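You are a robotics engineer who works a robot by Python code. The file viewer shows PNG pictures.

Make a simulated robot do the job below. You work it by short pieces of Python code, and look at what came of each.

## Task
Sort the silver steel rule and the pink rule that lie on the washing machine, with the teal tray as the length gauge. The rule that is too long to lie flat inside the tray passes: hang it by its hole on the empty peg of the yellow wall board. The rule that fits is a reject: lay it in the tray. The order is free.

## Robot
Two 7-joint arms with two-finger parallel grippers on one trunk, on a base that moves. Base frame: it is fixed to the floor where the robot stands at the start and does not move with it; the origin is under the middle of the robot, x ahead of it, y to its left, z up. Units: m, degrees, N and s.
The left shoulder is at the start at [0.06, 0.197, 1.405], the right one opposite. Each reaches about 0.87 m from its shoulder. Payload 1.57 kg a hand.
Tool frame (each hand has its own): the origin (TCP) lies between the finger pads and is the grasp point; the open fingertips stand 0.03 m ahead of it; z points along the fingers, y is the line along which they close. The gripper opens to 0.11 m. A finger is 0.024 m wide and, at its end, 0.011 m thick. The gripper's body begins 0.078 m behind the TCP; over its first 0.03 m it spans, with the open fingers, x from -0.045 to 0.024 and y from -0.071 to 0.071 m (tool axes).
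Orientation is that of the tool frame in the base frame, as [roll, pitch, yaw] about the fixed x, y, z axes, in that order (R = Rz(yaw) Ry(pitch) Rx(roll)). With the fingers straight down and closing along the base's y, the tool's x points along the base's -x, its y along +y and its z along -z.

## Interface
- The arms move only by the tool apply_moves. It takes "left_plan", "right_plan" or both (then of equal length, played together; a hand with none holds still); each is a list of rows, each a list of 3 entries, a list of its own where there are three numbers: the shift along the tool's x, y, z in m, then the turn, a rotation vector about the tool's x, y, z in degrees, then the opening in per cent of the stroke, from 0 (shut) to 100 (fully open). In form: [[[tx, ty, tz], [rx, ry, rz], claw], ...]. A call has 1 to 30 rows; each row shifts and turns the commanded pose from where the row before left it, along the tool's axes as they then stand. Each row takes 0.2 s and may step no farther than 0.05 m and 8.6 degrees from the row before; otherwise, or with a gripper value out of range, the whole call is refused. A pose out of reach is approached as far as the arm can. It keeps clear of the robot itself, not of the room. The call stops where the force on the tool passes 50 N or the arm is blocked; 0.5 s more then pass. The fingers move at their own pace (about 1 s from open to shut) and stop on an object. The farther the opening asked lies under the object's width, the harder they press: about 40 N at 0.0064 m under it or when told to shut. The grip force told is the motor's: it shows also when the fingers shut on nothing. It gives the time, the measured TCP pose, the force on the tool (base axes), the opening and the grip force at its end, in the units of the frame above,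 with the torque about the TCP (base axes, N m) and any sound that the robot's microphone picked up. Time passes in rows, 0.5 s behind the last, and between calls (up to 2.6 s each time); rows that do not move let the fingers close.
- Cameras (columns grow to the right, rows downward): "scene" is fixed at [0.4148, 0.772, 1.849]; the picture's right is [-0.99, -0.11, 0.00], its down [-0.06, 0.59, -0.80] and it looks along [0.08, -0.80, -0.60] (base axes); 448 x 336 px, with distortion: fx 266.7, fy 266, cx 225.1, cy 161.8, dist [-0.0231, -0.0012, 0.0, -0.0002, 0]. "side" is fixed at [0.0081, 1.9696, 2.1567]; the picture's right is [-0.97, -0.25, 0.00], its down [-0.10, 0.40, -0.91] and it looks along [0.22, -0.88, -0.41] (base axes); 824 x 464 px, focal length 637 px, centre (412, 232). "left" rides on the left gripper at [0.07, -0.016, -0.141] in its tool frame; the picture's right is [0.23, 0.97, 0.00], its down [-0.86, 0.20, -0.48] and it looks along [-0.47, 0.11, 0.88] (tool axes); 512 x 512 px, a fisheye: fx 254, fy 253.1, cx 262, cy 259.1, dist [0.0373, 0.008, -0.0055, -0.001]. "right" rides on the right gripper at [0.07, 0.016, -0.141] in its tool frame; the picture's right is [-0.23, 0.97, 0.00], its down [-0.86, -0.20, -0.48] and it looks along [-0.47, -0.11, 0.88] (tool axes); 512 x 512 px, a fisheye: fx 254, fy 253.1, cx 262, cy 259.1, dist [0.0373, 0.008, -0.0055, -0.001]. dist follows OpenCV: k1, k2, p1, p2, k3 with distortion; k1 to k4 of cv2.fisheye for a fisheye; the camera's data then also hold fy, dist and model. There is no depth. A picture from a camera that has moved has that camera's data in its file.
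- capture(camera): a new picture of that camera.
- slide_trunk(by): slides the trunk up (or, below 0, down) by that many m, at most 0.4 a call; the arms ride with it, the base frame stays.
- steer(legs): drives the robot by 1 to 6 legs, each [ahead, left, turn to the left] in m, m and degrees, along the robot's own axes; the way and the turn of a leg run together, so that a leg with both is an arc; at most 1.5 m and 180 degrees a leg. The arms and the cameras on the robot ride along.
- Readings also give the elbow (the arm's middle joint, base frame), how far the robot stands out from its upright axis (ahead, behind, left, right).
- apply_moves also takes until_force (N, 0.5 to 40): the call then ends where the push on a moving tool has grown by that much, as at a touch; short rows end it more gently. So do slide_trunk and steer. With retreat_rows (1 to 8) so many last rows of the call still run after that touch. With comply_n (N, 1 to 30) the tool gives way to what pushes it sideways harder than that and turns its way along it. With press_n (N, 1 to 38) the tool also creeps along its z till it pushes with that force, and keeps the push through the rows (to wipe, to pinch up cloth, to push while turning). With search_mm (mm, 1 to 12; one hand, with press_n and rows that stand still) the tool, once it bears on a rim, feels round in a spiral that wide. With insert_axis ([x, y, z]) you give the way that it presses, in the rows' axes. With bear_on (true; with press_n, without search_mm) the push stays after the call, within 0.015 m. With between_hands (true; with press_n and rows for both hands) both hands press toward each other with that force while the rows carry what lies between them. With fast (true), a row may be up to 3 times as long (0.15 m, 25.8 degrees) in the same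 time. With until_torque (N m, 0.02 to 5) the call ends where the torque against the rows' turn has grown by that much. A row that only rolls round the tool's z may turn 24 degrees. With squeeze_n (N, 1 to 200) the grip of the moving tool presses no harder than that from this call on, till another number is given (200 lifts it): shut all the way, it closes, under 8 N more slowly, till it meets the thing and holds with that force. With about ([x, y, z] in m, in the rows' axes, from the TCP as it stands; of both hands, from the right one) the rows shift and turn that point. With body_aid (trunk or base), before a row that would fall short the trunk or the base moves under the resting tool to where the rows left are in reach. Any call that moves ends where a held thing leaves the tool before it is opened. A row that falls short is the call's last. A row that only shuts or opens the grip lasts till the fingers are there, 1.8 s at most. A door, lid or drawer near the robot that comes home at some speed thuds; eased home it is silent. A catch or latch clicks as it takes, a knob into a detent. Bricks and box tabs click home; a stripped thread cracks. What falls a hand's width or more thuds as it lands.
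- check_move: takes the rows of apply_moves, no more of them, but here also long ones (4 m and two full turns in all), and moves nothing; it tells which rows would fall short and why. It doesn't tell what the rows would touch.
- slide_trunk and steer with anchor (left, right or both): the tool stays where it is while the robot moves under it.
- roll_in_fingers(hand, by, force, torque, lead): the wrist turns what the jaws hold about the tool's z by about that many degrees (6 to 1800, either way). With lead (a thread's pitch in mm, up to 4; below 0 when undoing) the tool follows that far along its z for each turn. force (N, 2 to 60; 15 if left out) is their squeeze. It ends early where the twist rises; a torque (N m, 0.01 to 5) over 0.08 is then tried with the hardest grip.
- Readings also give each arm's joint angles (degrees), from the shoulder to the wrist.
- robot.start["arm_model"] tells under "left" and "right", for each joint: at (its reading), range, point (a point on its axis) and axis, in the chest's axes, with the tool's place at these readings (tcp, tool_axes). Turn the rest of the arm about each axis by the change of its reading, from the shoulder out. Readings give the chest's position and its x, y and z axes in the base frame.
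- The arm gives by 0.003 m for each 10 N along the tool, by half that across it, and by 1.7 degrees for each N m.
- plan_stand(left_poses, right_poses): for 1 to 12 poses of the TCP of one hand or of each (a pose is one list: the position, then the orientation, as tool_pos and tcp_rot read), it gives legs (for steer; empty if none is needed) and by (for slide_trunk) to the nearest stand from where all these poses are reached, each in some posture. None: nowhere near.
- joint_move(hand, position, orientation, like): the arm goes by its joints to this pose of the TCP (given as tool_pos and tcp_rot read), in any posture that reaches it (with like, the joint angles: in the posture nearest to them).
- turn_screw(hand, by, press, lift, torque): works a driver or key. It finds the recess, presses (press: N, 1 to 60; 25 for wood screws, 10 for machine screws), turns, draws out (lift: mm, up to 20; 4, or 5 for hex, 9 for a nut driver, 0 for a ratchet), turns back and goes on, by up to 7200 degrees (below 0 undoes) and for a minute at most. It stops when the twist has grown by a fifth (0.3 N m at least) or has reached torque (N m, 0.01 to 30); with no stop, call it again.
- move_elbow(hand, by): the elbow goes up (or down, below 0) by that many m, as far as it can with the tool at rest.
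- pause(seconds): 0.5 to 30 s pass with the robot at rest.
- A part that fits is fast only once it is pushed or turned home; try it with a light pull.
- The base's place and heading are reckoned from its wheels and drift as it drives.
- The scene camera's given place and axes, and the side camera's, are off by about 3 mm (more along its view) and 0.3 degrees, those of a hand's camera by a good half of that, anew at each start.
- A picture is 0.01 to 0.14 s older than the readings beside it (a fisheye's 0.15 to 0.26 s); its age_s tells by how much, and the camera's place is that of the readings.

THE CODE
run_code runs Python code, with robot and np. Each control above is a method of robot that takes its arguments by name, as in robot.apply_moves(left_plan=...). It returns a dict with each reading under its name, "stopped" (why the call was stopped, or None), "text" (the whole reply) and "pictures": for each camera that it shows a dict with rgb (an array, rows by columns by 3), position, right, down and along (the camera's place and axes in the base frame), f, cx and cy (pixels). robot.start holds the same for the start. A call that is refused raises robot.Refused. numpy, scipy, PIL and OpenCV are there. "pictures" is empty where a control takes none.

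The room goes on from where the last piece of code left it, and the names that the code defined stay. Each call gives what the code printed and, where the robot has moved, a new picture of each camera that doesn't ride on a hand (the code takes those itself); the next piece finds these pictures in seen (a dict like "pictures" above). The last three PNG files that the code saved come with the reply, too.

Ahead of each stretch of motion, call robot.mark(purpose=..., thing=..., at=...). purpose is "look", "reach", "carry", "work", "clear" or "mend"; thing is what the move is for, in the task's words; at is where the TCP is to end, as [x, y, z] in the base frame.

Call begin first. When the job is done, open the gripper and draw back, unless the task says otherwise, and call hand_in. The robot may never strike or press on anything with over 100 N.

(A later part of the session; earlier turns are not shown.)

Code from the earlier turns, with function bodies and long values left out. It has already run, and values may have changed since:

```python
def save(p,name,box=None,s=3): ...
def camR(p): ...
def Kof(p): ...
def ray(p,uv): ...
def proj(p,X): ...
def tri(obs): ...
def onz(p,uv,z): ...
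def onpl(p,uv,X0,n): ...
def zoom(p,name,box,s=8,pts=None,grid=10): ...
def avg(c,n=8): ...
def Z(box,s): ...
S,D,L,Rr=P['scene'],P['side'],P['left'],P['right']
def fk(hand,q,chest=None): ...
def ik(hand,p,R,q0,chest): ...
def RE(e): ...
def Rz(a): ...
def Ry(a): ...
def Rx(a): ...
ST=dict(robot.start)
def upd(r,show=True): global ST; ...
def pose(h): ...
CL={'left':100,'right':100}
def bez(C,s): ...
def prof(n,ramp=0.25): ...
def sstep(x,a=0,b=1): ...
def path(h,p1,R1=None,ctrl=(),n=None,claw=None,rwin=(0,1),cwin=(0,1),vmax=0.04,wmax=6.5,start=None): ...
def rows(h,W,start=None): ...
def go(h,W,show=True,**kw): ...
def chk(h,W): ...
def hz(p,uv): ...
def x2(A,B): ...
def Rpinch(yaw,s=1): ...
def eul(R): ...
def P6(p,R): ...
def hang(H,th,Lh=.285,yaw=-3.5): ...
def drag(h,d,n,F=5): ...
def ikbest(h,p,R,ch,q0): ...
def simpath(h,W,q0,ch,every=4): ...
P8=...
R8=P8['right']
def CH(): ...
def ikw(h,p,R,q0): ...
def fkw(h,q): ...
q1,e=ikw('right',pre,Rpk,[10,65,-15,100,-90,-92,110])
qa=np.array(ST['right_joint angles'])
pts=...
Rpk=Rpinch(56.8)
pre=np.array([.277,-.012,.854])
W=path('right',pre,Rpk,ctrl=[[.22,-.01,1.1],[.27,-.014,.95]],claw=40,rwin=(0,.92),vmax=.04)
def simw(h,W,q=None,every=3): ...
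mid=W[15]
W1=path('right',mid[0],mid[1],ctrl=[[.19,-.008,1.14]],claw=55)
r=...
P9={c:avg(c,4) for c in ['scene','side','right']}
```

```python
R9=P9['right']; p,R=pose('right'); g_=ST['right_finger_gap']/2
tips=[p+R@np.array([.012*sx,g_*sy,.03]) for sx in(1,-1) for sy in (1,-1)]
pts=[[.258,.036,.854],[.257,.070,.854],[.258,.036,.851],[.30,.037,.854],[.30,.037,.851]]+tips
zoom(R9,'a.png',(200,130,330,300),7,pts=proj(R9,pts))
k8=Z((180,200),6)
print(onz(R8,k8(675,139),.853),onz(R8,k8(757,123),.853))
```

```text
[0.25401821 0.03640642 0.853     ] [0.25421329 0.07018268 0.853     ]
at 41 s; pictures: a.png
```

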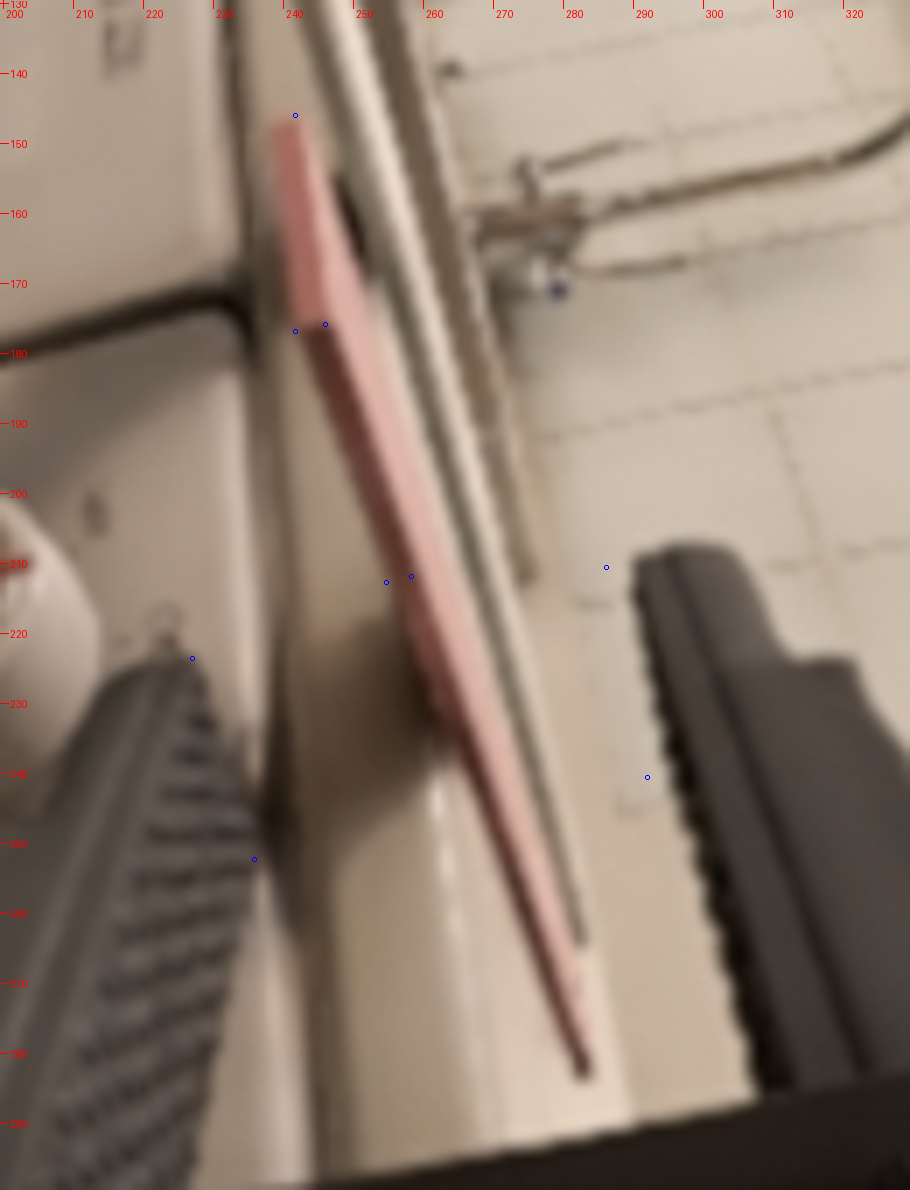

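```python
W=path('right',[.2816,.0375,.8535],Rpk,n=5,claw=22)
r=go('right',W,show=False); print(r['stopped'],r['right_tool_pos'],r['right_tcp_rot'],r['right_contact_force'])
if not r['stopped']:
    r=upd(robot.apply_moves(right_plan=[[[0,0,0],[0,0,0],0]])); CL['right']=0
P10={c:avg(c,4) for c in ['scene','side','right']}
zoom(P10['right'],'a.png',(170,130,370,330),5)
zoom(P10['side'],'b.png',(360,280,530,380),7,grid=20)
zoom(P10['scene'],'c.png',(170,180,320,290),7,grid=20)
```

```text
None [0.2832, 0.0376, 0.8546] [90.2, 0.4, 146.9] [0.4, 0.3, 0.9]
t: 43.1
left_tool_pos: [0.2936, 0.292, 1.3486]
left_tcp_rot: [-178.6, 67.6, 146.7]
left_contact_force: [0.2, -0.4, -0.2]
left_mean force: [-0.24, 0.3, 0.15]
left_moment: [-0.02, 0.01, 0.03]
left_finger_gap: 0.0
left_gripper_force: 8.5
left_joint angles: [-0.2, -6.0, -12.4, 88.5, 55.0, 55.0, -62.5]
left_elbow: [-0.1915, 0.3534, 1.368]
right_tool_pos: [0.2829, 0.038, 0.8544]
right_tcp_rot: [90.4, 0.3, 146.7]
right_contact_force: [-0.2, -0.4, -0.2]
right_mean force: [0.29, -0.07, 0.07]
right_moment: [-0.02, 0.0, 0.0]
right_finger_gap: 0.0028
right_gripper_force: 40.4
right_joint angles: [13.1, 63.7, -6.8, 111.6, 107.8, 94.1, -83.9]
right_elbow: [0.0974, -0.1175, 1.1632]
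right joints allow a turn about the tool's z of: [260.0, -100.0]
trunk travel left (down, up): [-0.55, 0.44]
robot x, y, heading: [-0.2458, 0.1492, 0.6]
stands out: [0.576, 0.325, 0.332, 0.369]
chest position: [-0.2476, 0.1468, 1.0547]
chest axes: [[1.0, 0.0062, -0.0021], [-0.0062, 1.0, 0.0003], [0.0021, -0.0003, 1.0]]
at 43 s; pictures: scene, side, a.png, b.png, c.png
```

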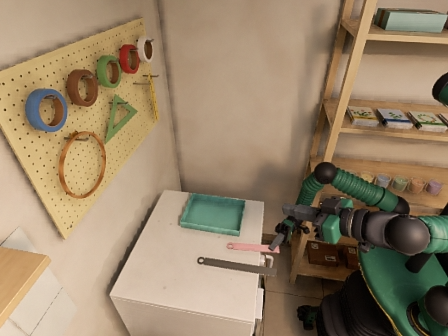

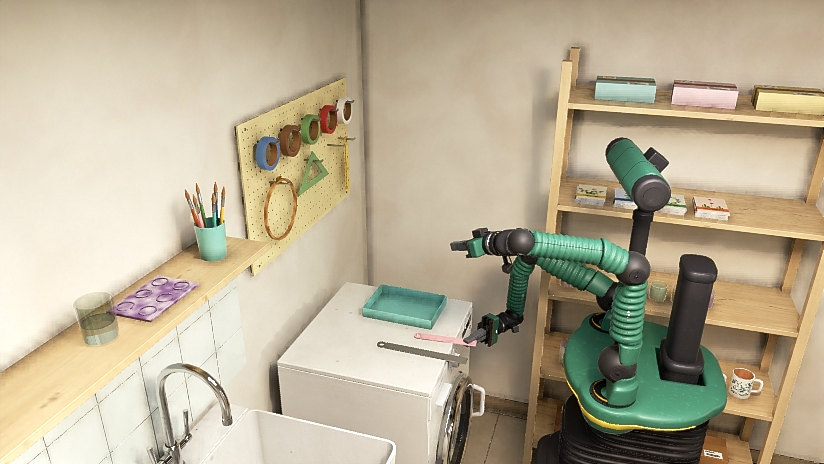

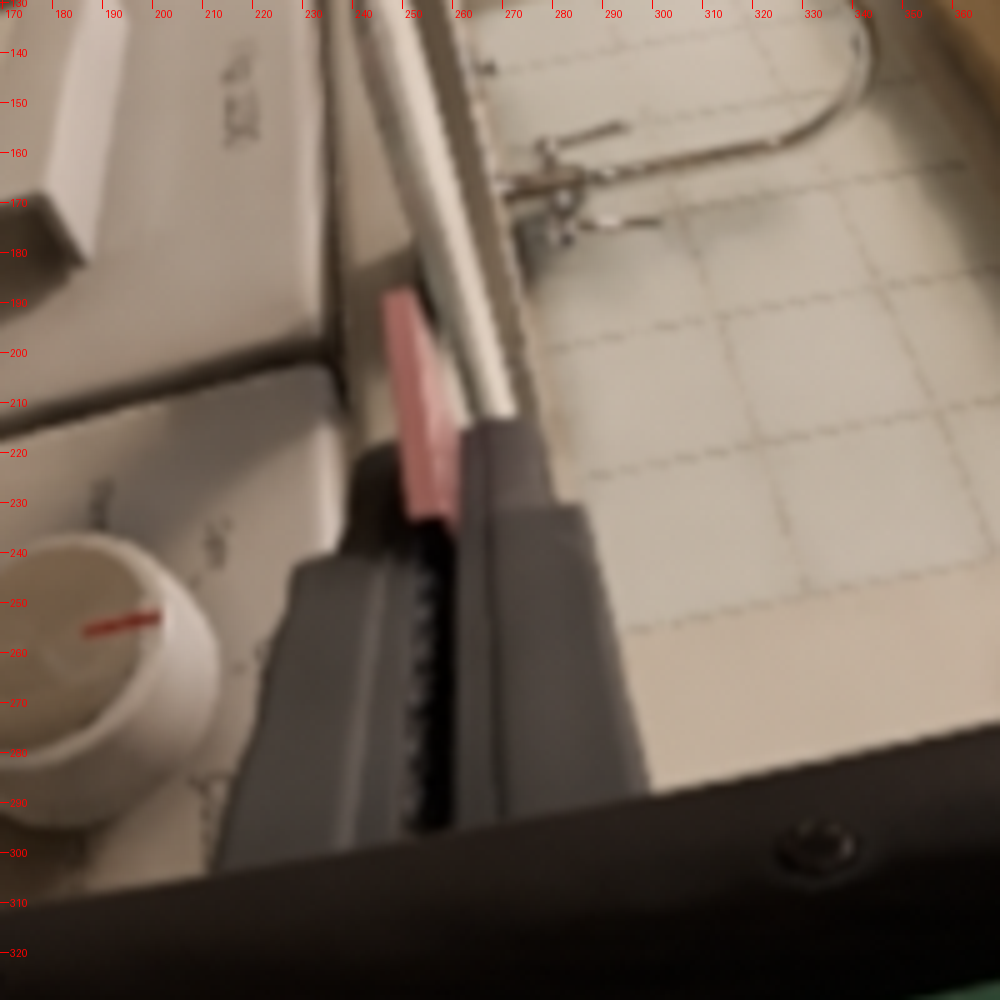

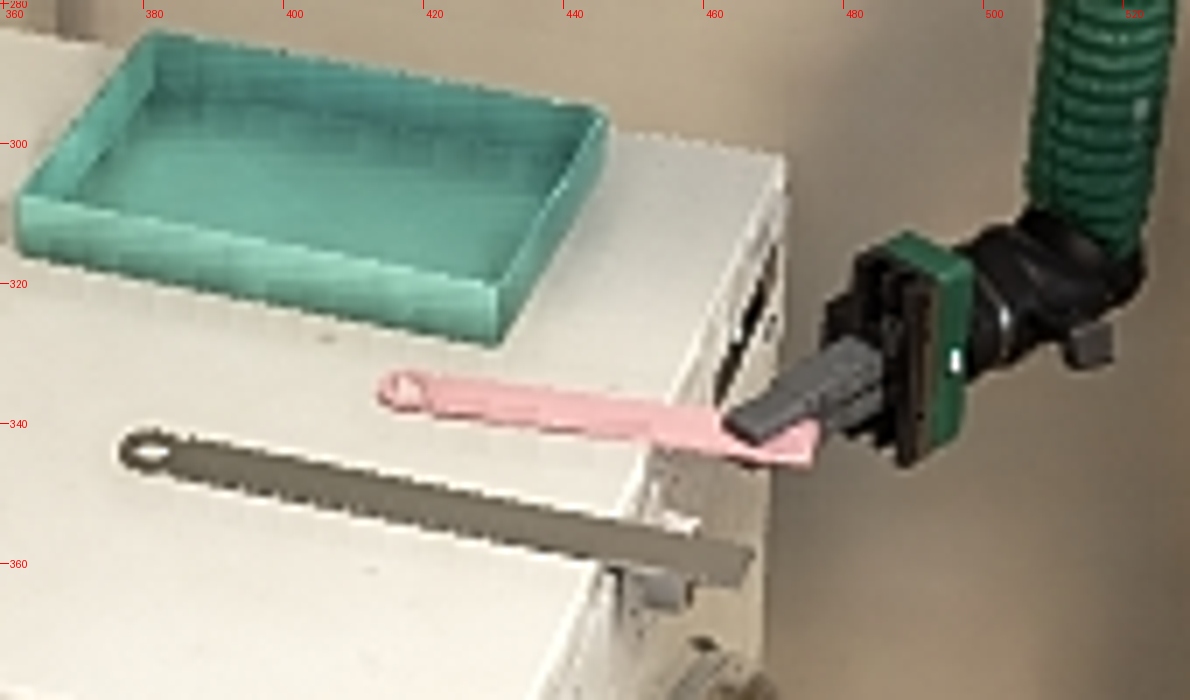

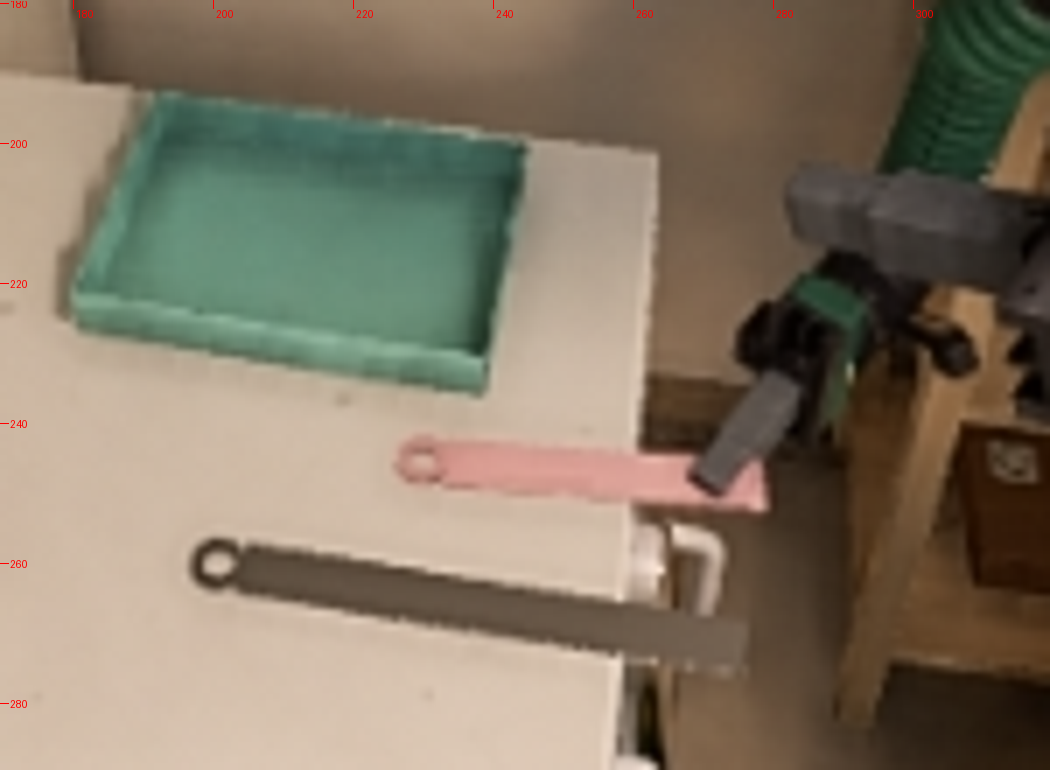

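```python
p,R=pose('right')
pk_o=R.T@(np.array([.258,.053,p[2]])-p); pk_R=R.T@Rz(1.5); pk_o[1]=0
TC=np.array([.563,-.106]); TY=-4.9
def handpts(gap):
    g=gap/2; o=[]
    for z in np.linspace(.03,-.078,14):
        t=.011 if z>0.005 else .02
        for x in(-.013,0,.013):
            for y in(-g-t,-g,g,g+t): o.append([x,y,z])
    for z in np.linspace(-.078,-.14,5):
        for x in np.linspace(-.045,.024,7):
            for y in np.linspace(-.071,.071,12): o.append([x,y,z])
    for dx in(-.025,.025):
        for dy in(-.025,.025):
            for dz in(-.03,.01): o.append([.07+dx,.016+dy,-.141+dz])
    for t in np.linspace(0,6.28,12):
        for z in (-.16,-.2,-.243,-.28): o.append([.048*np.cos(t),.048*np.sin(t),z])
    return np.array(o)
def boxd(X,c,h,yaw):
    q=np.abs((X-np.array(c))@Rz(yaw))-np.array(h); return np.linalg.norm(np.maximum(q,0),axis=1)+np.minimum(q.max(1),0)
def envd(X):
    d={'wm':boxd(X,[.615,.04,.425],[.278,.3,.426],-3.5).min()}
    ws=[]
    for c_,h in [((.137,0),(.002,.1)),((-.137,0),(.002,.1)),((0,.098),(.139,.002)),((0,-.098),(.139,.002))]:
        cc=np.r_[TC,.872]+Rz(TY)@np.r_[c_,0]; ws.append(boxd(X,cc,[h[0],h[1],.021],TY).min())
    d['tray']=min(ws); return {k:round(float(v),3) for k,v in d.items()}
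pkpts=np.array([[x,y,0] for x in np.linspace(0,.229,24) for y in(-.017,.017)])@pk_R.T+pk_o
def pinkpose(zlow,roll=68):
    Ro=Rz(TY)@Rx(-roll); o=np.r_[TC,0]+Rz(TY)@np.array([-.1145+.003,.02,0]); o[2]=zlow+.017*np.sin(np.radians(roll))
    Rt=Ro@pk_R.T; return o-Rt@pk_o,Rt
pa,Ra=pinkpose(.912); pb,Rb=pinkpose(.855)
W=path('right',pa,Ra,ctrl=[[.283,.038,1.0],[.42,-.08,1.02]],rwin=(.1,.95),vmax=.03,wmax=6,claw=0)
for q,Rq,c_ in W[::2]+[W[-1],(pb,Rb,0)]:
    print(np.round(q,3),envd(handpts(.003)@Rq.T+q),envd(pkpts@Rq.T+q))
chk('right',W); simw('right',W,every=5)
```

```text
[0.283 0.038 0.857] {'wm': 0.027, 'tray': 0.133} {'wm': 0.006, 'tray': 0.035}
[0.284 0.037 0.878] {'wm': 0.03, 'tray': 0.131} {'wm': 0.027, 'tray': 0.034}
[0.291 0.031 0.911] {'wm': 0.045, 'tray': 0.122} {'wm': 0.057, 'tray': 0.032}
[0.307 0.018 0.943] {'wm': 0.052, 'tray': 0.108} {'wm': 0.083, 'tray': 0.05}
[0.329 0.    0.967] {'wm': 0.086, 'tray': 0.094} {'wm': 0.1, 'tray': 0.064}
[ 0.357 -0.02   0.981] {'wm': 0.102, 'tray': 0.082} {'wm': 0.108, 'tray': 0.067}
[ 0.387 -0.041  0.987] {'wm': 0.104, 'tray': 0.072} {'wm': 0.109, 'tray': 0.069}
[ 0.419 -0.061  0.983] {'wm': 0.098, 'tray': 0.056} {'wm': 0.103, 'tray': 0.063}
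[ 0.449 -0.077  0.969] {'wm': 0.084, 'tray': 0.049} {'wm': 0.088, 'tray': 0.047}
[ 0.471 -0.083  0.951] {'wm': 0.065, 'tray': 0.052} {'wm': 0.069, 'tray': 0.032}
[ 0.478 -0.084  0.942] {'wm': 0.057, 'tray': 0.051} {'wm': 0.061, 'tray': 0.026}
[ 0.478 -0.084  0.942] {'wm': 0.057, 'tray': 0.051} {'wm': 0.061, 'tray': 0.026}
[ 0.478 -0.084  0.885] {'wm': -0.0, 'tray': 0.017} {'wm': 0.004, 'tray': 0.018}
21 every row is in reach
   0 [ 13.  64.  -7. 111. 108.  94. -84.] 0.0 el [ 0.1  -0.12  1.16] wr [ 0.15 -0.17  0.86] tcp [0.283 0.038 0.857]
   5 [ 11.  47. -10. 117. 106.  85. -77.] 0.0 el [ 0.06 -0.1   1.24] wr [ 0.16 -0.17  0.96] tcp [0.298 0.025 0.928]
   10 [  5.  32. -17. 107.  91.  61. -61.] 0.0 el [ 0.   -0.08  1.3 ] wr [ 0.22 -0.18  1.1 ] tcp [ 0.357 -0.02   0.981]
   15 [ -2.  37. -21.  87.  68.  43. -45.] 0.0 el [ 0.03 -0.06  1.28] wr [ 0.29 -0.16  1.15] tcp [ 0.435 -0.07   0.977]
   20 [ -1.  46. -19.  75.  60.  38. -38.] 0.0 el [ 0.06 -0.06  1.25] wr [ 0.33 -0.15  1.13] tcp [ 0.478 -0.084  0.942]
at 43 s; pictures: scene, side
```

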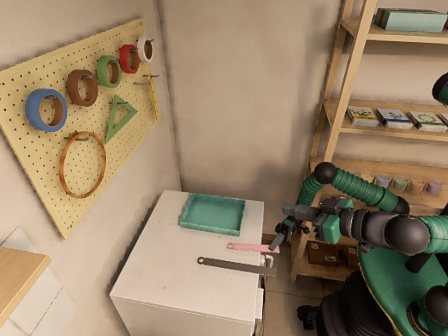

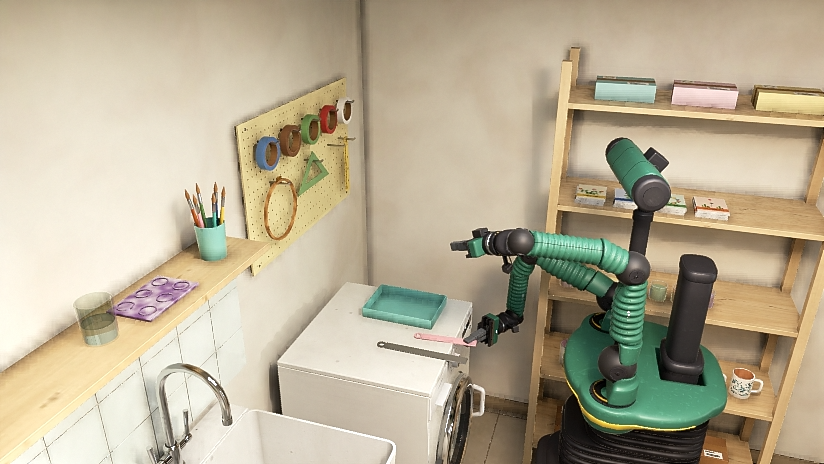

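```python
robot.mark(purpose='carry',thing='pink rule',at=[.478,-.084,.889])
r=go('right',W)
P11={c:avg(c,4) for c in ['scene','side','right','left']}
p,R=pose('right'); X=(pkpts@R.T+p)[[0,1,-2,-1]]
zoom(P11['left'],'a.png',(130,0,330,120),5,pts=proj(P11['left'],X))
zoom(P11['side'],'b.png',(340,250,510,350),7,grid=20,pts=proj(P11['side'],X))
zoom(P11['scene'],'c.png',(150,150,300,260),7,grid=20,pts=proj(P11['scene'],X))
```

```text
t: 47.7
left_tool_pos: [0.2933, 0.2915, 1.3476]
left_tcp_rot: [-178.6, 67.7, 146.7]
left_contact_force: [0.0, 0.6, -0.4]
left_moment: [0.0, -0.03, 0.03]
left_finger_gap: 0.0
left_gripper_force: 8.6
left_joint angles: [-0.2, -6.0, -12.4, 88.6, 55.0, 55.0, -62.5]
left_elbow: [-0.1913, 0.3558, 1.3694]
right_tool_pos: [0.4787, -0.0833, 0.9419]
right_tcp_rot: [153.8, 32.3, 160.6]
right_contact_force: [-0.6, -0.5, 0.1]
right_moment: [-0.01, 0.02, 0.01]
right_finger_gap: 0.0028
right_gripper_force: 40.1
right_joint angles: [-7.3, 47.8, -30.6, 75.8, 70.7, 43.6, -42.9]
right_elbow: [0.0616, -0.0337, 1.2392]
right joints allow a turn about the tool's z of: [210.0, -200.0]
trunk travel left (down, up): [-0.55, 0.44]
robot x, y, heading: [-0.2458, 0.1492, 0.6]
stands out: [0.754, 0.325, 0.333, 0.356]
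chest position: [-0.2473, 0.147, 1.0548]
chest axes: [[1.0, 0.0062, -0.0023], [-0.0062, 1.0, 0.0001], [0.0023, -0.0001, 1.0]]
at 48 s; pictures: scene, side, a.png, b.png, c.png
```

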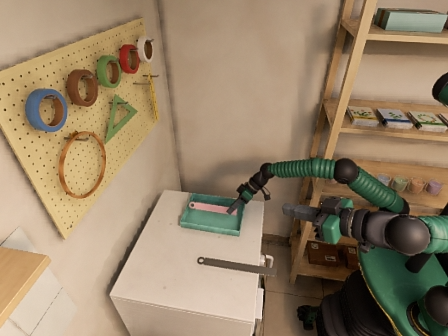

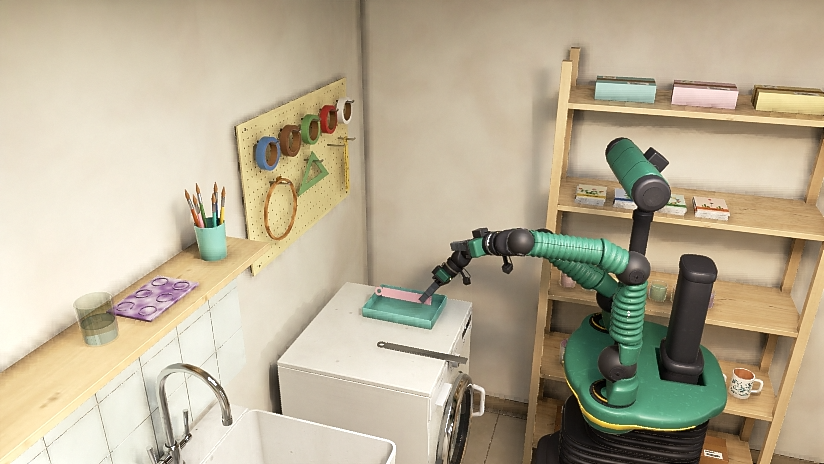

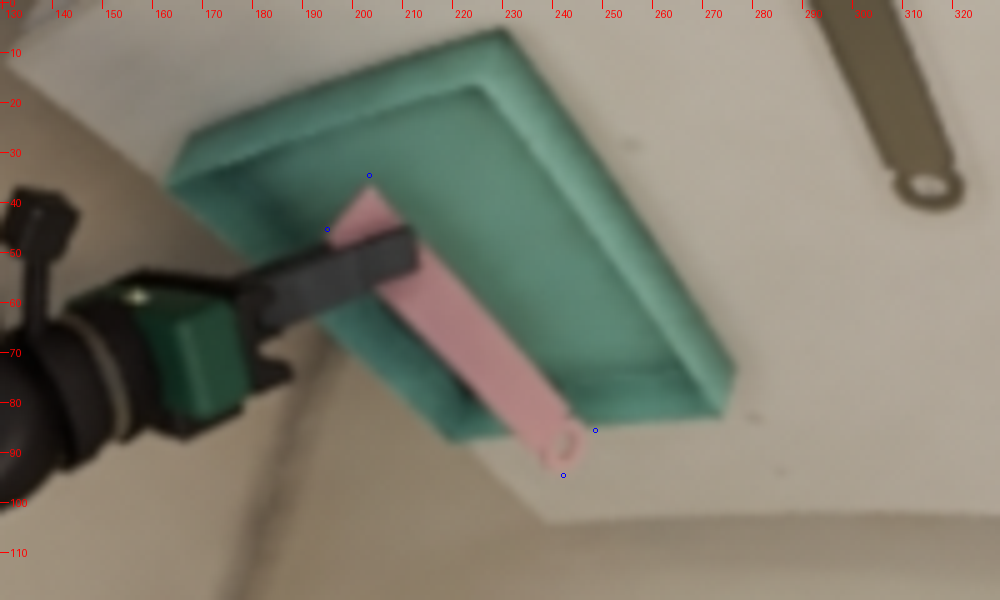

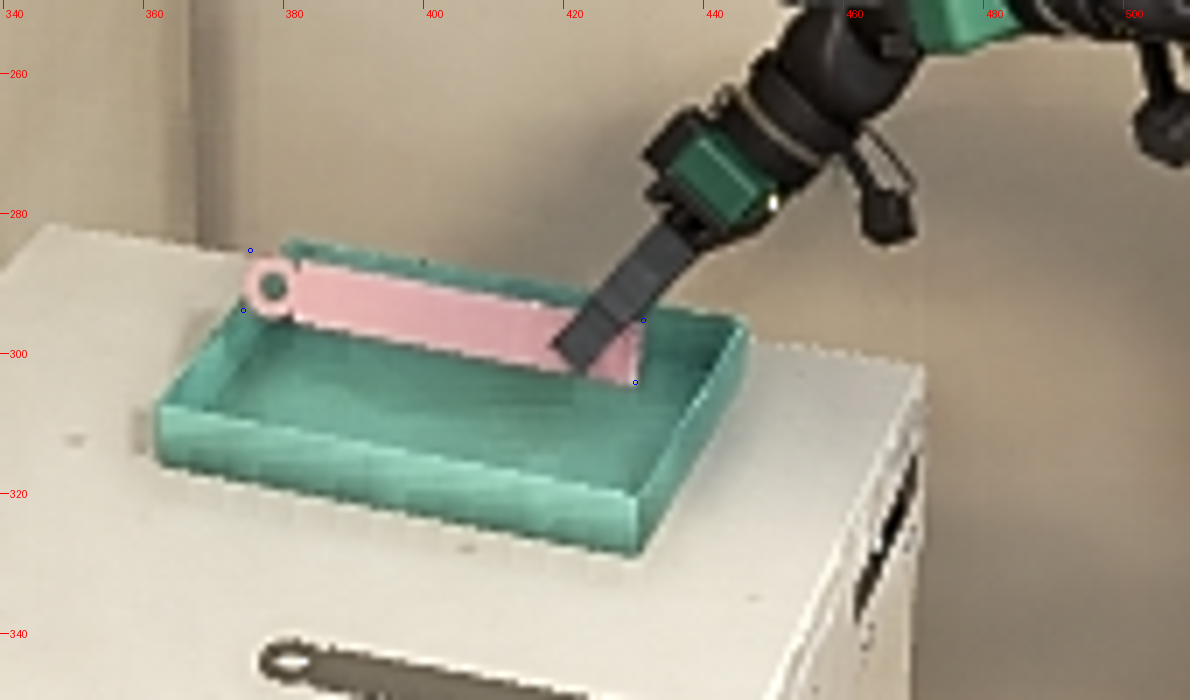

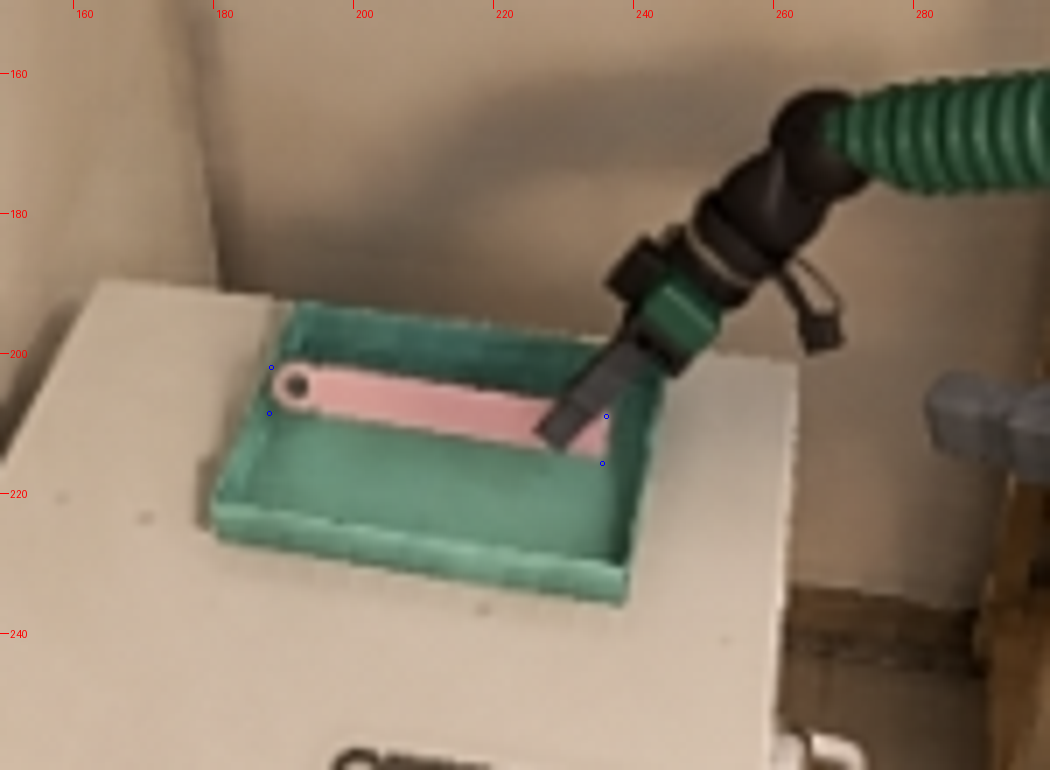

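```python
W=path('right',[.478,-.084,.896],Rb,n=5,claw=0)
r=go('right',W,show=False); print(r['stopped'],r['right_tool_pos'],r['right_contact_force'])
p,R=pose('right')
W=[(p+np.array([0,0,-.002*(i+1)]),R,0) for i in range(6)]
r=go('right',W,until_force=2.5)
P12={c:avg(c,3) for c in ['side','right']}
zoom(P12['side'],'b.png',(340,250,510,350),7,grid=20)
zoom(P12['right'],'a.png',(100,80,420,340),3,grid=20)
```

```text
None [0.4759, -0.0855, 0.8975] [-0.6, 0.6, 0.2]
t: 51.2
left_tool_pos: [0.2931, 0.2917, 1.3475]
left_tcp_rot: [-178.5, 67.7, 146.8]
left_contact_force: [0.0, -0.5, -0.2]
left_moment: [0.02, 0.01, 0.02]
left_finger_gap: 0.0
left_gripper_force: 8.8
left_joint angles: [-0.2, -6.0, -12.4, 88.6, 55.0, 55.0, -62.5]
left_elbow: [-0.1913, 0.3558, 1.3694]
right_tool_pos: [0.4759, -0.0827, 0.8875]
right_tcp_rot: [154.6, 32.1, 161.1]
right_contact_force: [0.4, 0.8, 2.8]
right_moment: [0.02, -0.03, -0.02]
right_finger_gap: 0.0028
right_gripper_force: 40.0
right_joint angles: [-4.8, 51.9, -25.8, 77.6, 75.4, 38.6, -50.5]
right_elbow: [0.0762, -0.0378, 1.2252]
right joints allow a turn about the tool's z of: [220.0, -210.0]
trunk travel left (down, up): [-0.55, 0.44]
robot x, y, heading: [-0.2458, 0.1492, 0.6]
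stands out: [0.752, 0.325, 0.333, 0.353]
chest position: [-0.2474, 0.1489, 1.0543]
chest axes: [[1.0, 0.0062, -0.002], [-0.0062, 1.0, -0.0001], [0.002, 0.0001, 1.0]]
stopped in row 6 (right hand): the force on the tool changed by as much as was asked; the commanded pose now lies on the row's line, as far along as the tool got
at 51 s; pictures: scene, side, b.png, a.png
```

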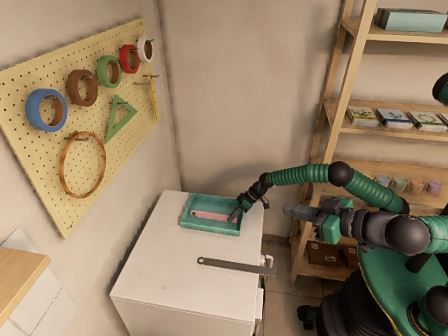

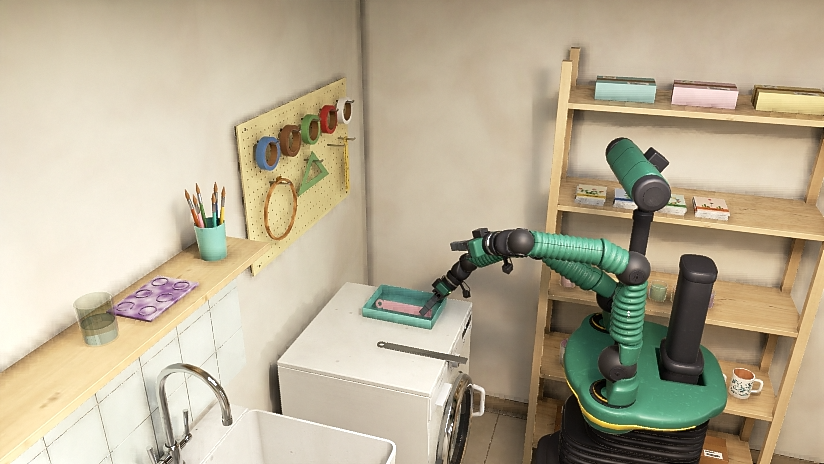

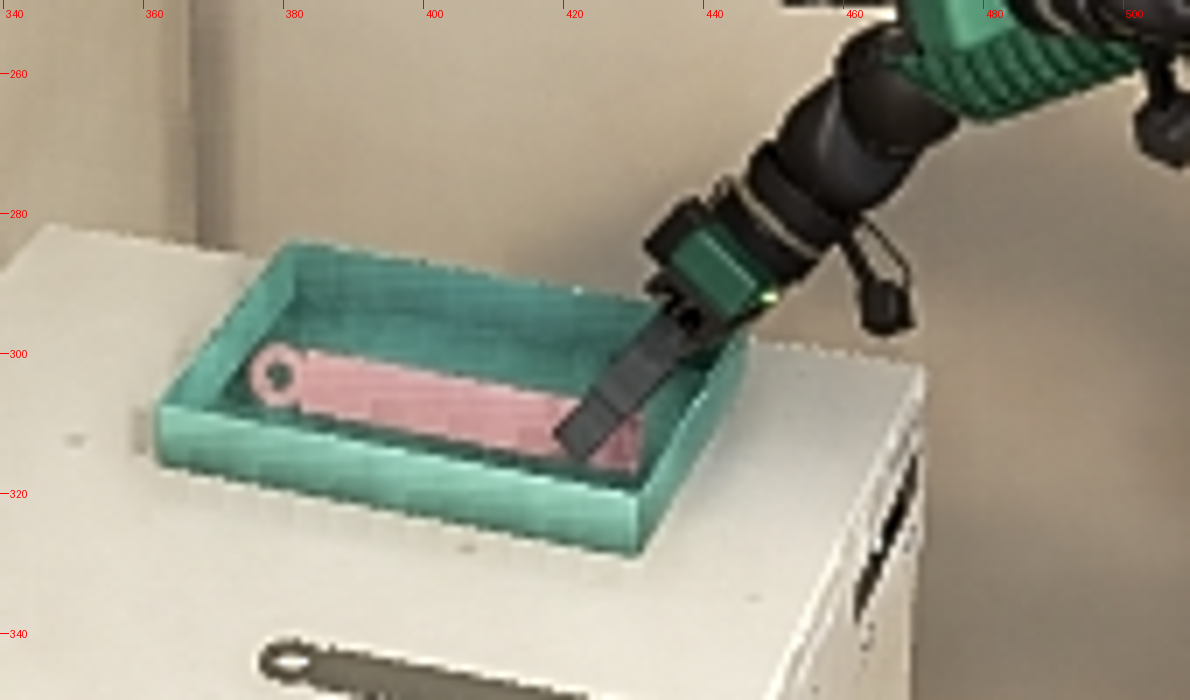

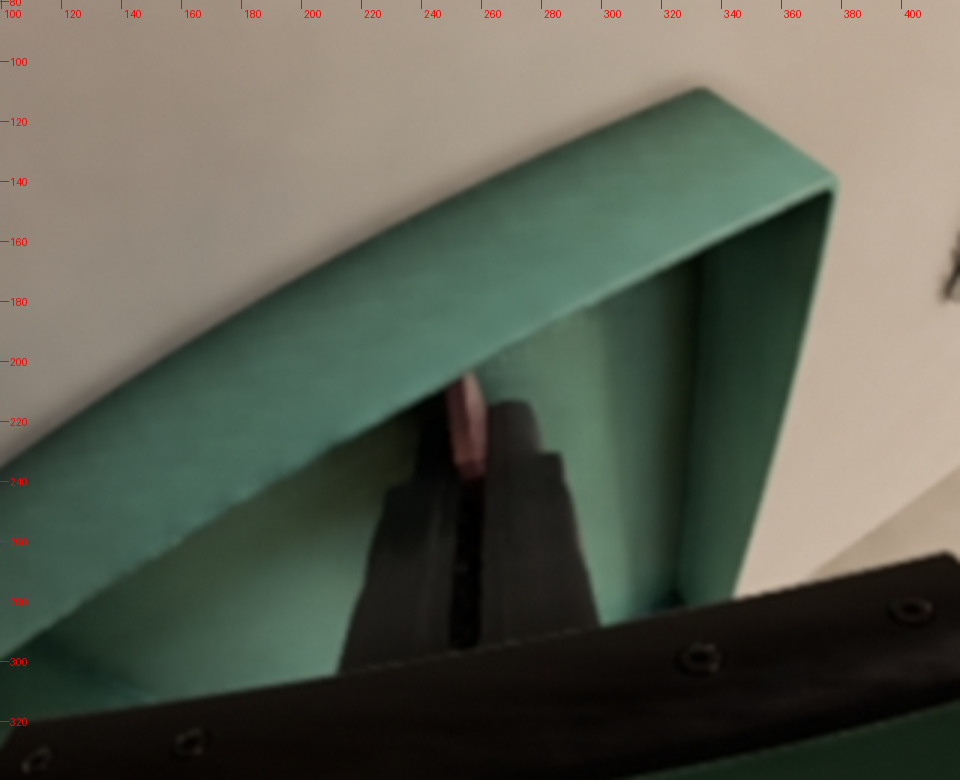

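```python
robot.mark(purpose='clear',thing='pink rule',at=[.45,-.115,.965])
p,R=pose('right')
seq=[((0,-.001,.002),12),((0,-.004,.004),18),((0,-.009,.006),25),((0,-.016,.008),32),((-.001,-.024,.012),36),((-.003,-.031,.021),36),((-.008,-.035,.038),36),((-.016,-.035,.058),36),((-.023,-.033,.073),36),((-.026,-.032,.078),36)]
W=[(p+np.array(d_),R,c_) for d_,c_ in seq]
for q,Rq,c_ in W: print(envd(handpts(c_*.0011)@Rq.T+q),end=' ')
r=go('right',W)
P13={c:avg(c,4) for c in ['side','right','scene','left']}
zoom(P13['scene'],'b.png',(150,150,300,290),7,grid=20)
zoom(P13['right'],'a.png',(60,60,480,360),2.5,grid=20)
```

```text
{'wm': 0.002, 'tray': 0.017} {'wm': 0.003, 'tray': 0.017} {'wm': 0.004, 'tray': 0.018} {'wm': 0.004, 'tray': 0.019} {'wm': 0.007, 'tray': 0.021} {'wm': 0.016, 'tray': 0.025} {'wm': 0.033, 'tray': 0.031} {'wm': 0.053, 'tray': 0.039} {'wm': 0.068, 'tray': 0.042} {'wm': 0.073, 'tray': 0.043} t: 54.4
left_tool_pos: [0.2933, 0.2913, 1.3475]
left_tcp_rot: [-178.5, 67.6, 146.8]
left_contact_force: [-0.9, -0.8, 0.5]
left_moment: [0.02, 0.0, -0.01]
left_finger_gap: 0.0
left_gripper_force: 8.7
left_joint angles: [-0.2, -6.0, -12.4, 88.6, 55.0, 55.0, -62.5]
left_elbow: [-0.1913, 0.3558, 1.3694]
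right_tool_pos: [0.4511, -0.1169, 0.9646]
right_tcp_rot: [154.6, 32.0, 161.1]
right_contact_force: [0.2, 0.0, -0.3]
right_moment: [0.02, 0.01, -0.04]
right_finger_gap: 0.0398
right_gripper_force: 0.0
right_joint angles: [-4.0, 42.2, -29.8, 80.5, 67.2, 45.4, -45.1]
right_elbow: [0.0436, -0.0486, 1.2657]
right joints allow a turn about the tool's z of: [220.0, -200.0]
trunk travel left (down, up): [-0.55, 0.44]
robot x, y, heading: [-0.2459, 0.1492, 0.6]
stands out: [0.728, 0.325, 0.332, 0.387]
chest position: [-0.2472, 0.1486, 1.0543]
chest axes: [[1.0, 0.0062, -0.0022], [-0.0062, 1.0, 0.0002], [0.0023, -0.0002, 1.0]]
at 54 s; pictures: scene, side, b.png, a.png
```

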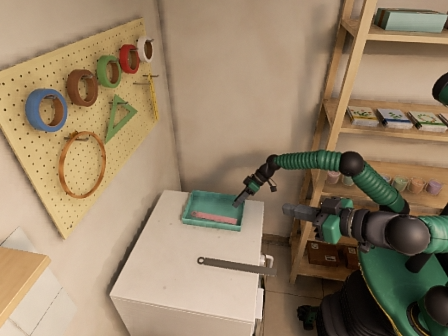

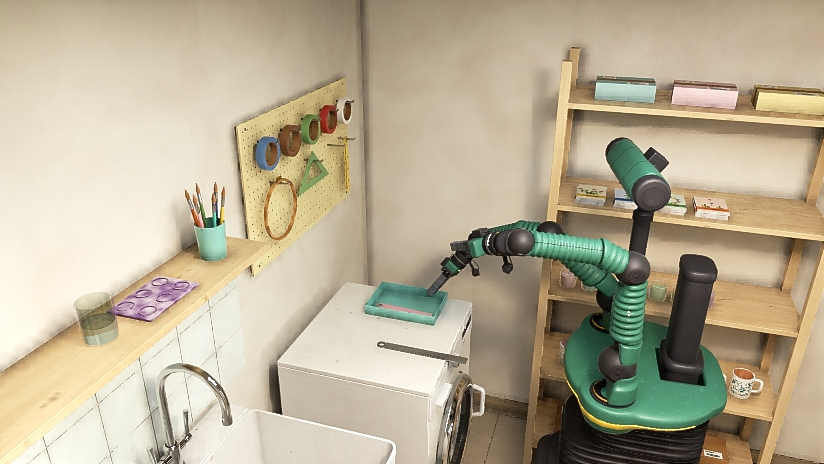

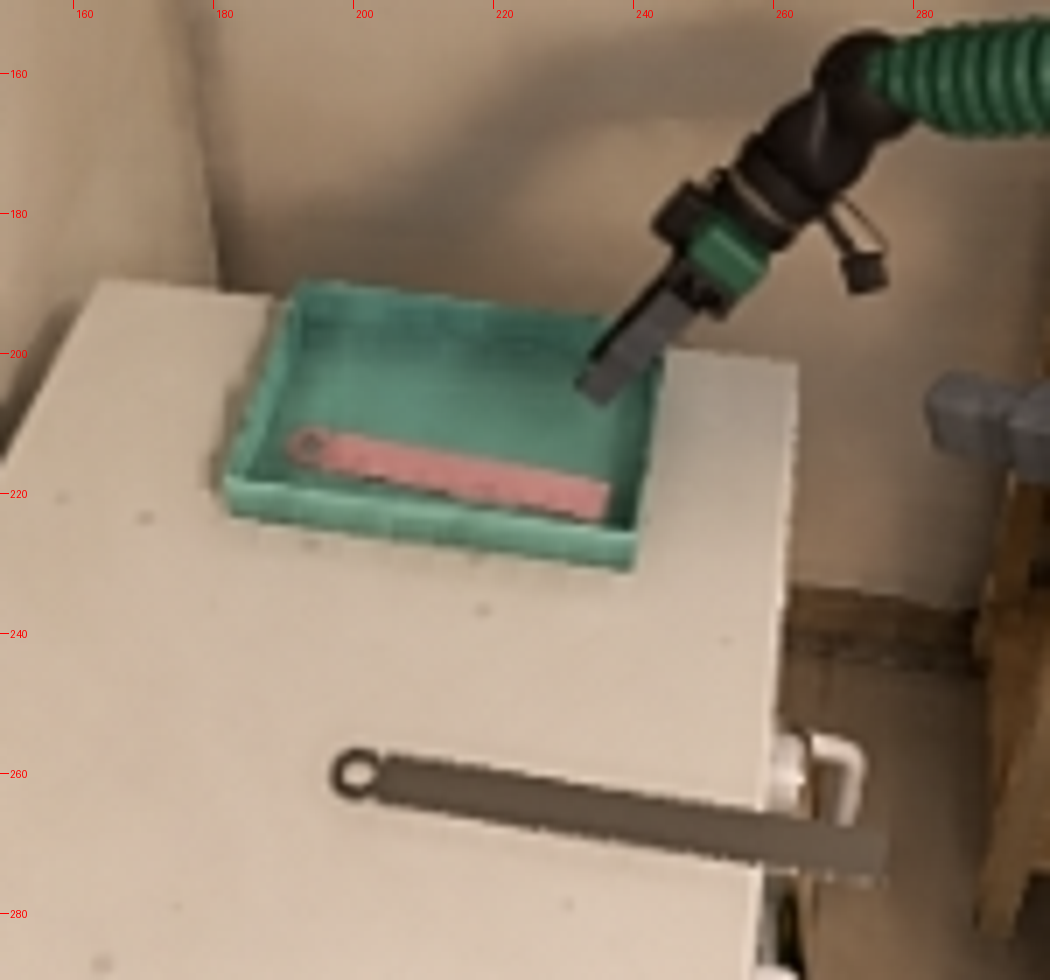

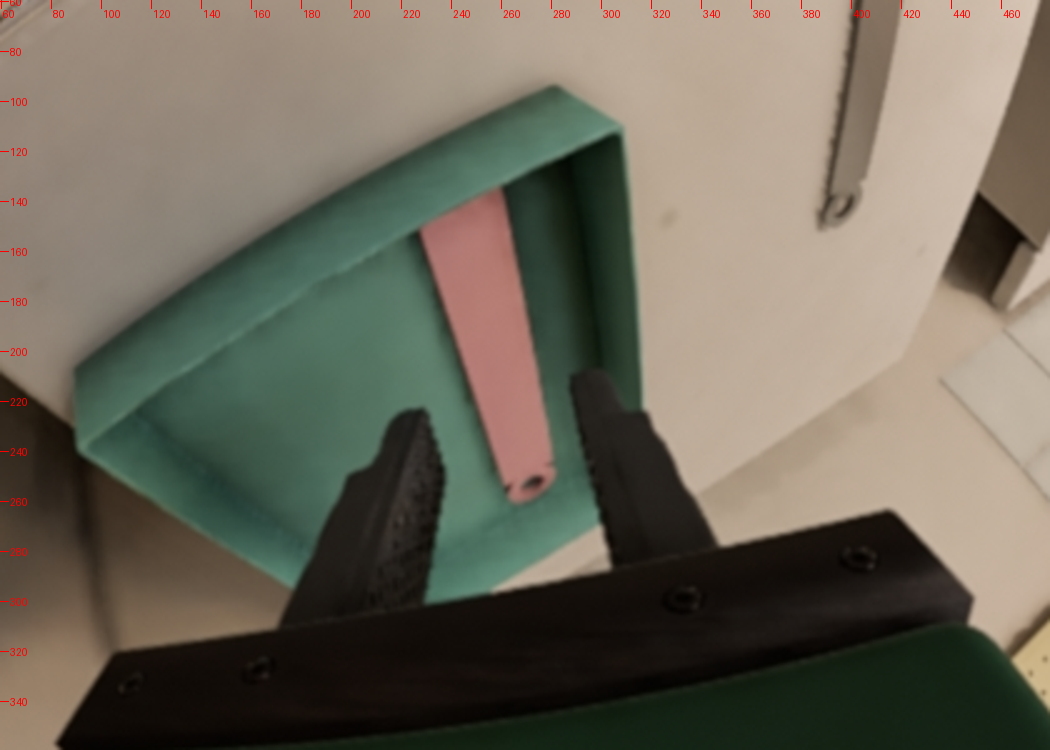

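```python
m=Z((150,150),7)
for nm,u0,u1 in [('nearL',(627,567),(636,533)),('farL',(213,501),(224,477)),('farR',(296,302),(301,279))]:
    print(nm,np.round(onz(S,m(*u1),.89)-onz(S,m(*u0),.89),4))
TC=TC+np.array([-.002,-.025])
R13=P13['right']; m2=Z((60,60),2.5)
print('steel hole',onz(R13,m2(842,206),.854),onz(P13['left'],(315.3,36.7),.854))
# steel pinch
SY=-3.0
Rst=Rpinch(SY); pst=np.array([.297,.1635,.8535]); pre=np.array([.283,.112,.854])
qa=np.array(ST['right_joint angles'])
qb,e=ikw('right',pre,Rst,[-25,65,0,125,35,-100,75]); print(np.round(qb),e,np.round(fkw('right',qb)[2][[3,5]],2))
qc,e=ikw('right',pst,Rst,qb); print(np.round(qc),e,np.round(fkw('right',qc)[2][[3,5]],2))
for s in np.linspace(0,1,11):
    x,R,pts=fkw('right',qa+(qb-qa)*s); print(round(s,1),np.round(x,3),np.round(R[:,2],2),np.round(pts[3],2),np.round(pts[5],2),envd(handpts(.04)@R.T+x))
```

```text
nearL [-0.0041 -0.0283  0.    ]
farL [-0.0024 -0.0213  0.    ]
farR [ 0.0014 -0.0253 -0.    ]
steel hole [0.58411222 0.14542396 0.854     ] [0.5879562  0.14181188 0.854     ]
[ -26.   64.   10.  125.   34. -102.   87.] 0.00011335625918761315 [[0.07 0.09 1.16]
 [0.04 0.12 0.85]]
[-29.  65.  13. 116.  38. -98.  81.] 0.0001766656371414472 [[0.06 0.11 1.16]
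 [0.05 0.18 0.85]]
0.0 [ 0.449 -0.117  0.967] [ 0.59  0.25 -0.77] [ 0.04 -0.05  1.26] [ 0.3  -0.18  1.15] {'wm': 0.075, 'tray': 0.044}
0.1 [ 0.451 -0.117  0.914] [ 0.6  0.1 -0.8] [ 0.05 -0.04  1.25] [ 0.31 -0.14  1.11] {'wm': 0.022, 'tray': 0.004}
0.2 [ 0.445 -0.114  0.869] [ 0.6  -0.04 -0.8 ] [ 0.06 -0.02  1.24] [ 0.3  -0.1   1.06] {'wm': -0.022, 'tray': -0.002}
0.3 [ 0.436 -0.107  0.836] [ 0.62 -0.17 -0.77] [ 0.07 -0.01  1.23] [ 0.29 -0.06  1.02] {'wm': -0.056, 'tray': -0.002}
0.4 [ 0.424 -0.095  0.813] [ 0.65 -0.28 -0.71] [0.07 0.   1.22] [ 0.27 -0.03  0.98] {'wm': -0.079, 'tray': 0.0}
0.5 [ 0.41  -0.076  0.801] [ 0.71 -0.34 -0.62] [0.07 0.02 1.21] [0.24 0.01 0.95] {'wm': -0.087, 'tray': 0.01}
0.6 [ 0.395 -0.05   0.797] [ 0.78 -0.37 -0.51] [0.08 0.03 1.2 ] [0.21 0.04 0.92] {'wm': -0.076, 'tray': 0.023}
0.7 [ 0.377 -0.016  0.802] [ 0.85 -0.34 -0.39] [0.08 0.05 1.19] [0.17 0.07 0.9 ] {'wm': -0.061, 'tray': 0.033}
0.8 [0.353 0.025 0.814] [ 0.92 -0.28 -0.26] [0.08 0.06 1.18] [0.13 0.09 0.88] {'wm': -0.04, 'tray': 0.056}
0.9 [0.322 0.069 0.831] [ 0.98 -0.17 -0.13] [0.08 0.07 1.17] [0.08 0.11 0.86] {'wm': -0.011, 'tray': 0.108}
1.0 [0.283 0.112 0.854] [ 1.   -0.05  0.  ] [0.07 0.09 1.16] [0.04 0.12 0.85] {'wm': 0.028, 'tray': 0.167}
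at 54 s; pictures: none, as the robot has not moved
```

```python
for tgt,R in [([.37,.02,1.04],Rz(-8)@Ry(15)@Rx(-15)@Rpinch(0)),([.385,-.02,1.02],Rz(-10)@Ry(22)@Rx(-25)@Rpinch(0)),([.33,.07,1.02],Rz(-3)@Ry(5)@Rpinch(0))]:
    qm,e=ikw('right',tgt,R,[-15,35,-10,120,40,-55,55]); print(np.round(qm),e)
    for s in np.linspace(0,1,8):
        x,Rq,pts=fkw('right',qa+(qm-qa)*s); print('  ',round(s,1),np.round(x,3),np.round(Rq[:,2],2),np.round(pts[3],2),np.round(pts[5],2),envd(handpts(.04)@Rq.T+x))
```

```text
[-20.  19.  -3. 126.  35. -44.  56.] 0.0002662440728220207
   0.0 [ 0.449 -0.117  0.967] [ 0.59  0.25 -0.77] [ 0.04 -0.05  1.26] [ 0.3  -0.18  1.15] {'wm': 0.075, 'tray': 0.044}
   0.1 [ 0.444 -0.113  0.956] [ 0.62  0.13 -0.77] [ 0.03 -0.04  1.28] [ 0.29 -0.14  1.14] {'wm': 0.063, 'tray': 0.028}
   0.3 [ 0.437 -0.104  0.95 ] [ 0.65  0.02 -0.76] [ 0.02 -0.03  1.29] [ 0.28 -0.11  1.13] {'wm': 0.057, 'tray': 0.017}
   0.4 [ 0.428 -0.091  0.952] [ 0.7  -0.08 -0.71] [ 0.01 -0.02  1.3 ] [ 0.26 -0.07  1.13] {'wm': 0.058, 'tray': 0.016}
   0.6 [ 0.418 -0.073  0.963] [ 0.75 -0.15 -0.64] [-0.01 -0.02  1.31] [ 0.23 -0.04  1.12] {'wm': 0.068, 'tray': 0.027}
   0.7 [ 0.406 -0.048  0.982] [ 0.82 -0.19 -0.54] [-0.03 -0.01  1.32] [ 0.21 -0.    1.11] {'wm': 0.087, 'tray': 0.047}
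   0.9 [ 0.391 -0.017  1.008] [ 0.89 -0.18 -0.41] [-0.04 -0.01  1.33] [0.17 0.03 1.11] {'wm': 0.114, 'tray': 0.077}
   1.0 [0.37 0.02 1.04] [ 0.96 -0.13 -0.26] [-0.06 -0.    1.34] [0.14 0.05 1.1 ] {'wm': 0.149, 'tray': 0.121}
[-17.  20.  -8. 122.  34. -33.  46.] 0.00042927632424498213
   0.0 [ 0.449 -0.117  0.967] [ 0.59  0.25 -0.77] [ 0.04 -0.05  1.26] [ 0.3  -0.18  1.15] {'wm': 0.075, 'tray': 0.044}
   0.1 [ 0.443 -0.117  0.957] [ 0.61  0.14 -0.78] [ 0.03 -0.04  1.28] [ 0.29 -0.15  1.15] {'wm': 0.064, 'tray': 0.028}
   0.3 [ 0.435 -0.113  0.951] [ 0.64  0.03 -0.77] [ 0.02 -0.03  1.29] [ 0.28 -0.12  1.14] {'wm': 0.059, 'tray': 0.018}
   0.4 [ 0.426 -0.105  0.952] [ 0.67 -0.06 -0.74] [ 0.01 -0.03  1.3 ] [ 0.26 -0.09  1.13] {'wm': 0.059, 'tray': 0.017}
   0.6 [ 0.418 -0.093  0.96 ] [ 0.72 -0.13 -0.68] [-0.01 -0.02  1.31] [ 0.24 -0.06  1.13] {'wm': 0.066, 'tray': 0.025}
   0.7 [ 0.409 -0.075  0.974] [ 0.78 -0.18 -0.6 ] [-0.02 -0.02  1.32] [ 0.22 -0.03  1.12] {'wm': 0.08, 'tray': 0.04}
   0.9 [ 0.399 -0.05   0.994] [ 0.85 -0.19 -0.5 ] [-0.04 -0.01  1.33] [ 0.19 -0.01  1.12] {'wm': 0.1, 'tray': 0.062}
   1.0 [ 0.385 -0.02   1.02 ] [ 0.91 -0.16 -0.37] [-0.05 -0.01  1.33] [0.16 0.02 1.11] {'wm': 0.127, 'tray': 0.09}
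[-22.  26.   3. 134.  31. -68.  79.] 0.0005050690760864158
   0.0 [ 0.449 -0.117  0.967] [ 0.59  0.25 -0.77] [ 0.04 -0.05  1.26] [ 0.3  -0.18  1.15] {'wm': 0.075, 'tray': 0.044}
   0.1 [ 0.443 -0.114  0.939] [ 0.62  0.09 -0.78] [ 0.04 -0.04  1.27] [ 0.29 -0.14  1.13] {'wm': 0.046, 'tray': 0.015}
   0.3 [ 0.432 -0.106  0.921] [ 0.65 -0.05 -0.76] [ 0.03 -0.02  1.28] [ 0.28 -0.09  1.11] {'wm': 0.028, 'tray': 0.0}
   0.4 [ 0.419 -0.09   0.917] [ 0.7  -0.17 -0.7 ] [ 0.02 -0.01  1.29] [ 0.25 -0.05  1.09] {'wm': 0.023, 'tray': -0.002}
   0.6 [ 0.406 -0.064  0.927] [ 0.77 -0.23 -0.59] [ 0.  -0.   1.3] [ 0.22 -0.01  1.07] {'wm': 0.032, 'tray': 0.01}
   0.7 [ 0.389 -0.028  0.949] [ 0.86 -0.24 -0.45] [-0.01  0.    1.31] [0.18 0.03 1.06] {'wm': 0.054, 'tray': 0.032}
   0.9 [0.366 0.017 0.981] [ 0.94 -0.18 -0.28] [-0.02  0.01  1.31] [0.14 0.06 1.05] {'wm': 0.089, 'tray': 0.073}
   1.0 [0.33 0.07 1.02] [ 0.99 -0.05 -0.09] [-0.03  0.02  1.32] [0.09 0.08 1.04] {'wm': 0.13, 'tray': 0.141}
at 54 s; pictures: none, as the robot has not moved
```

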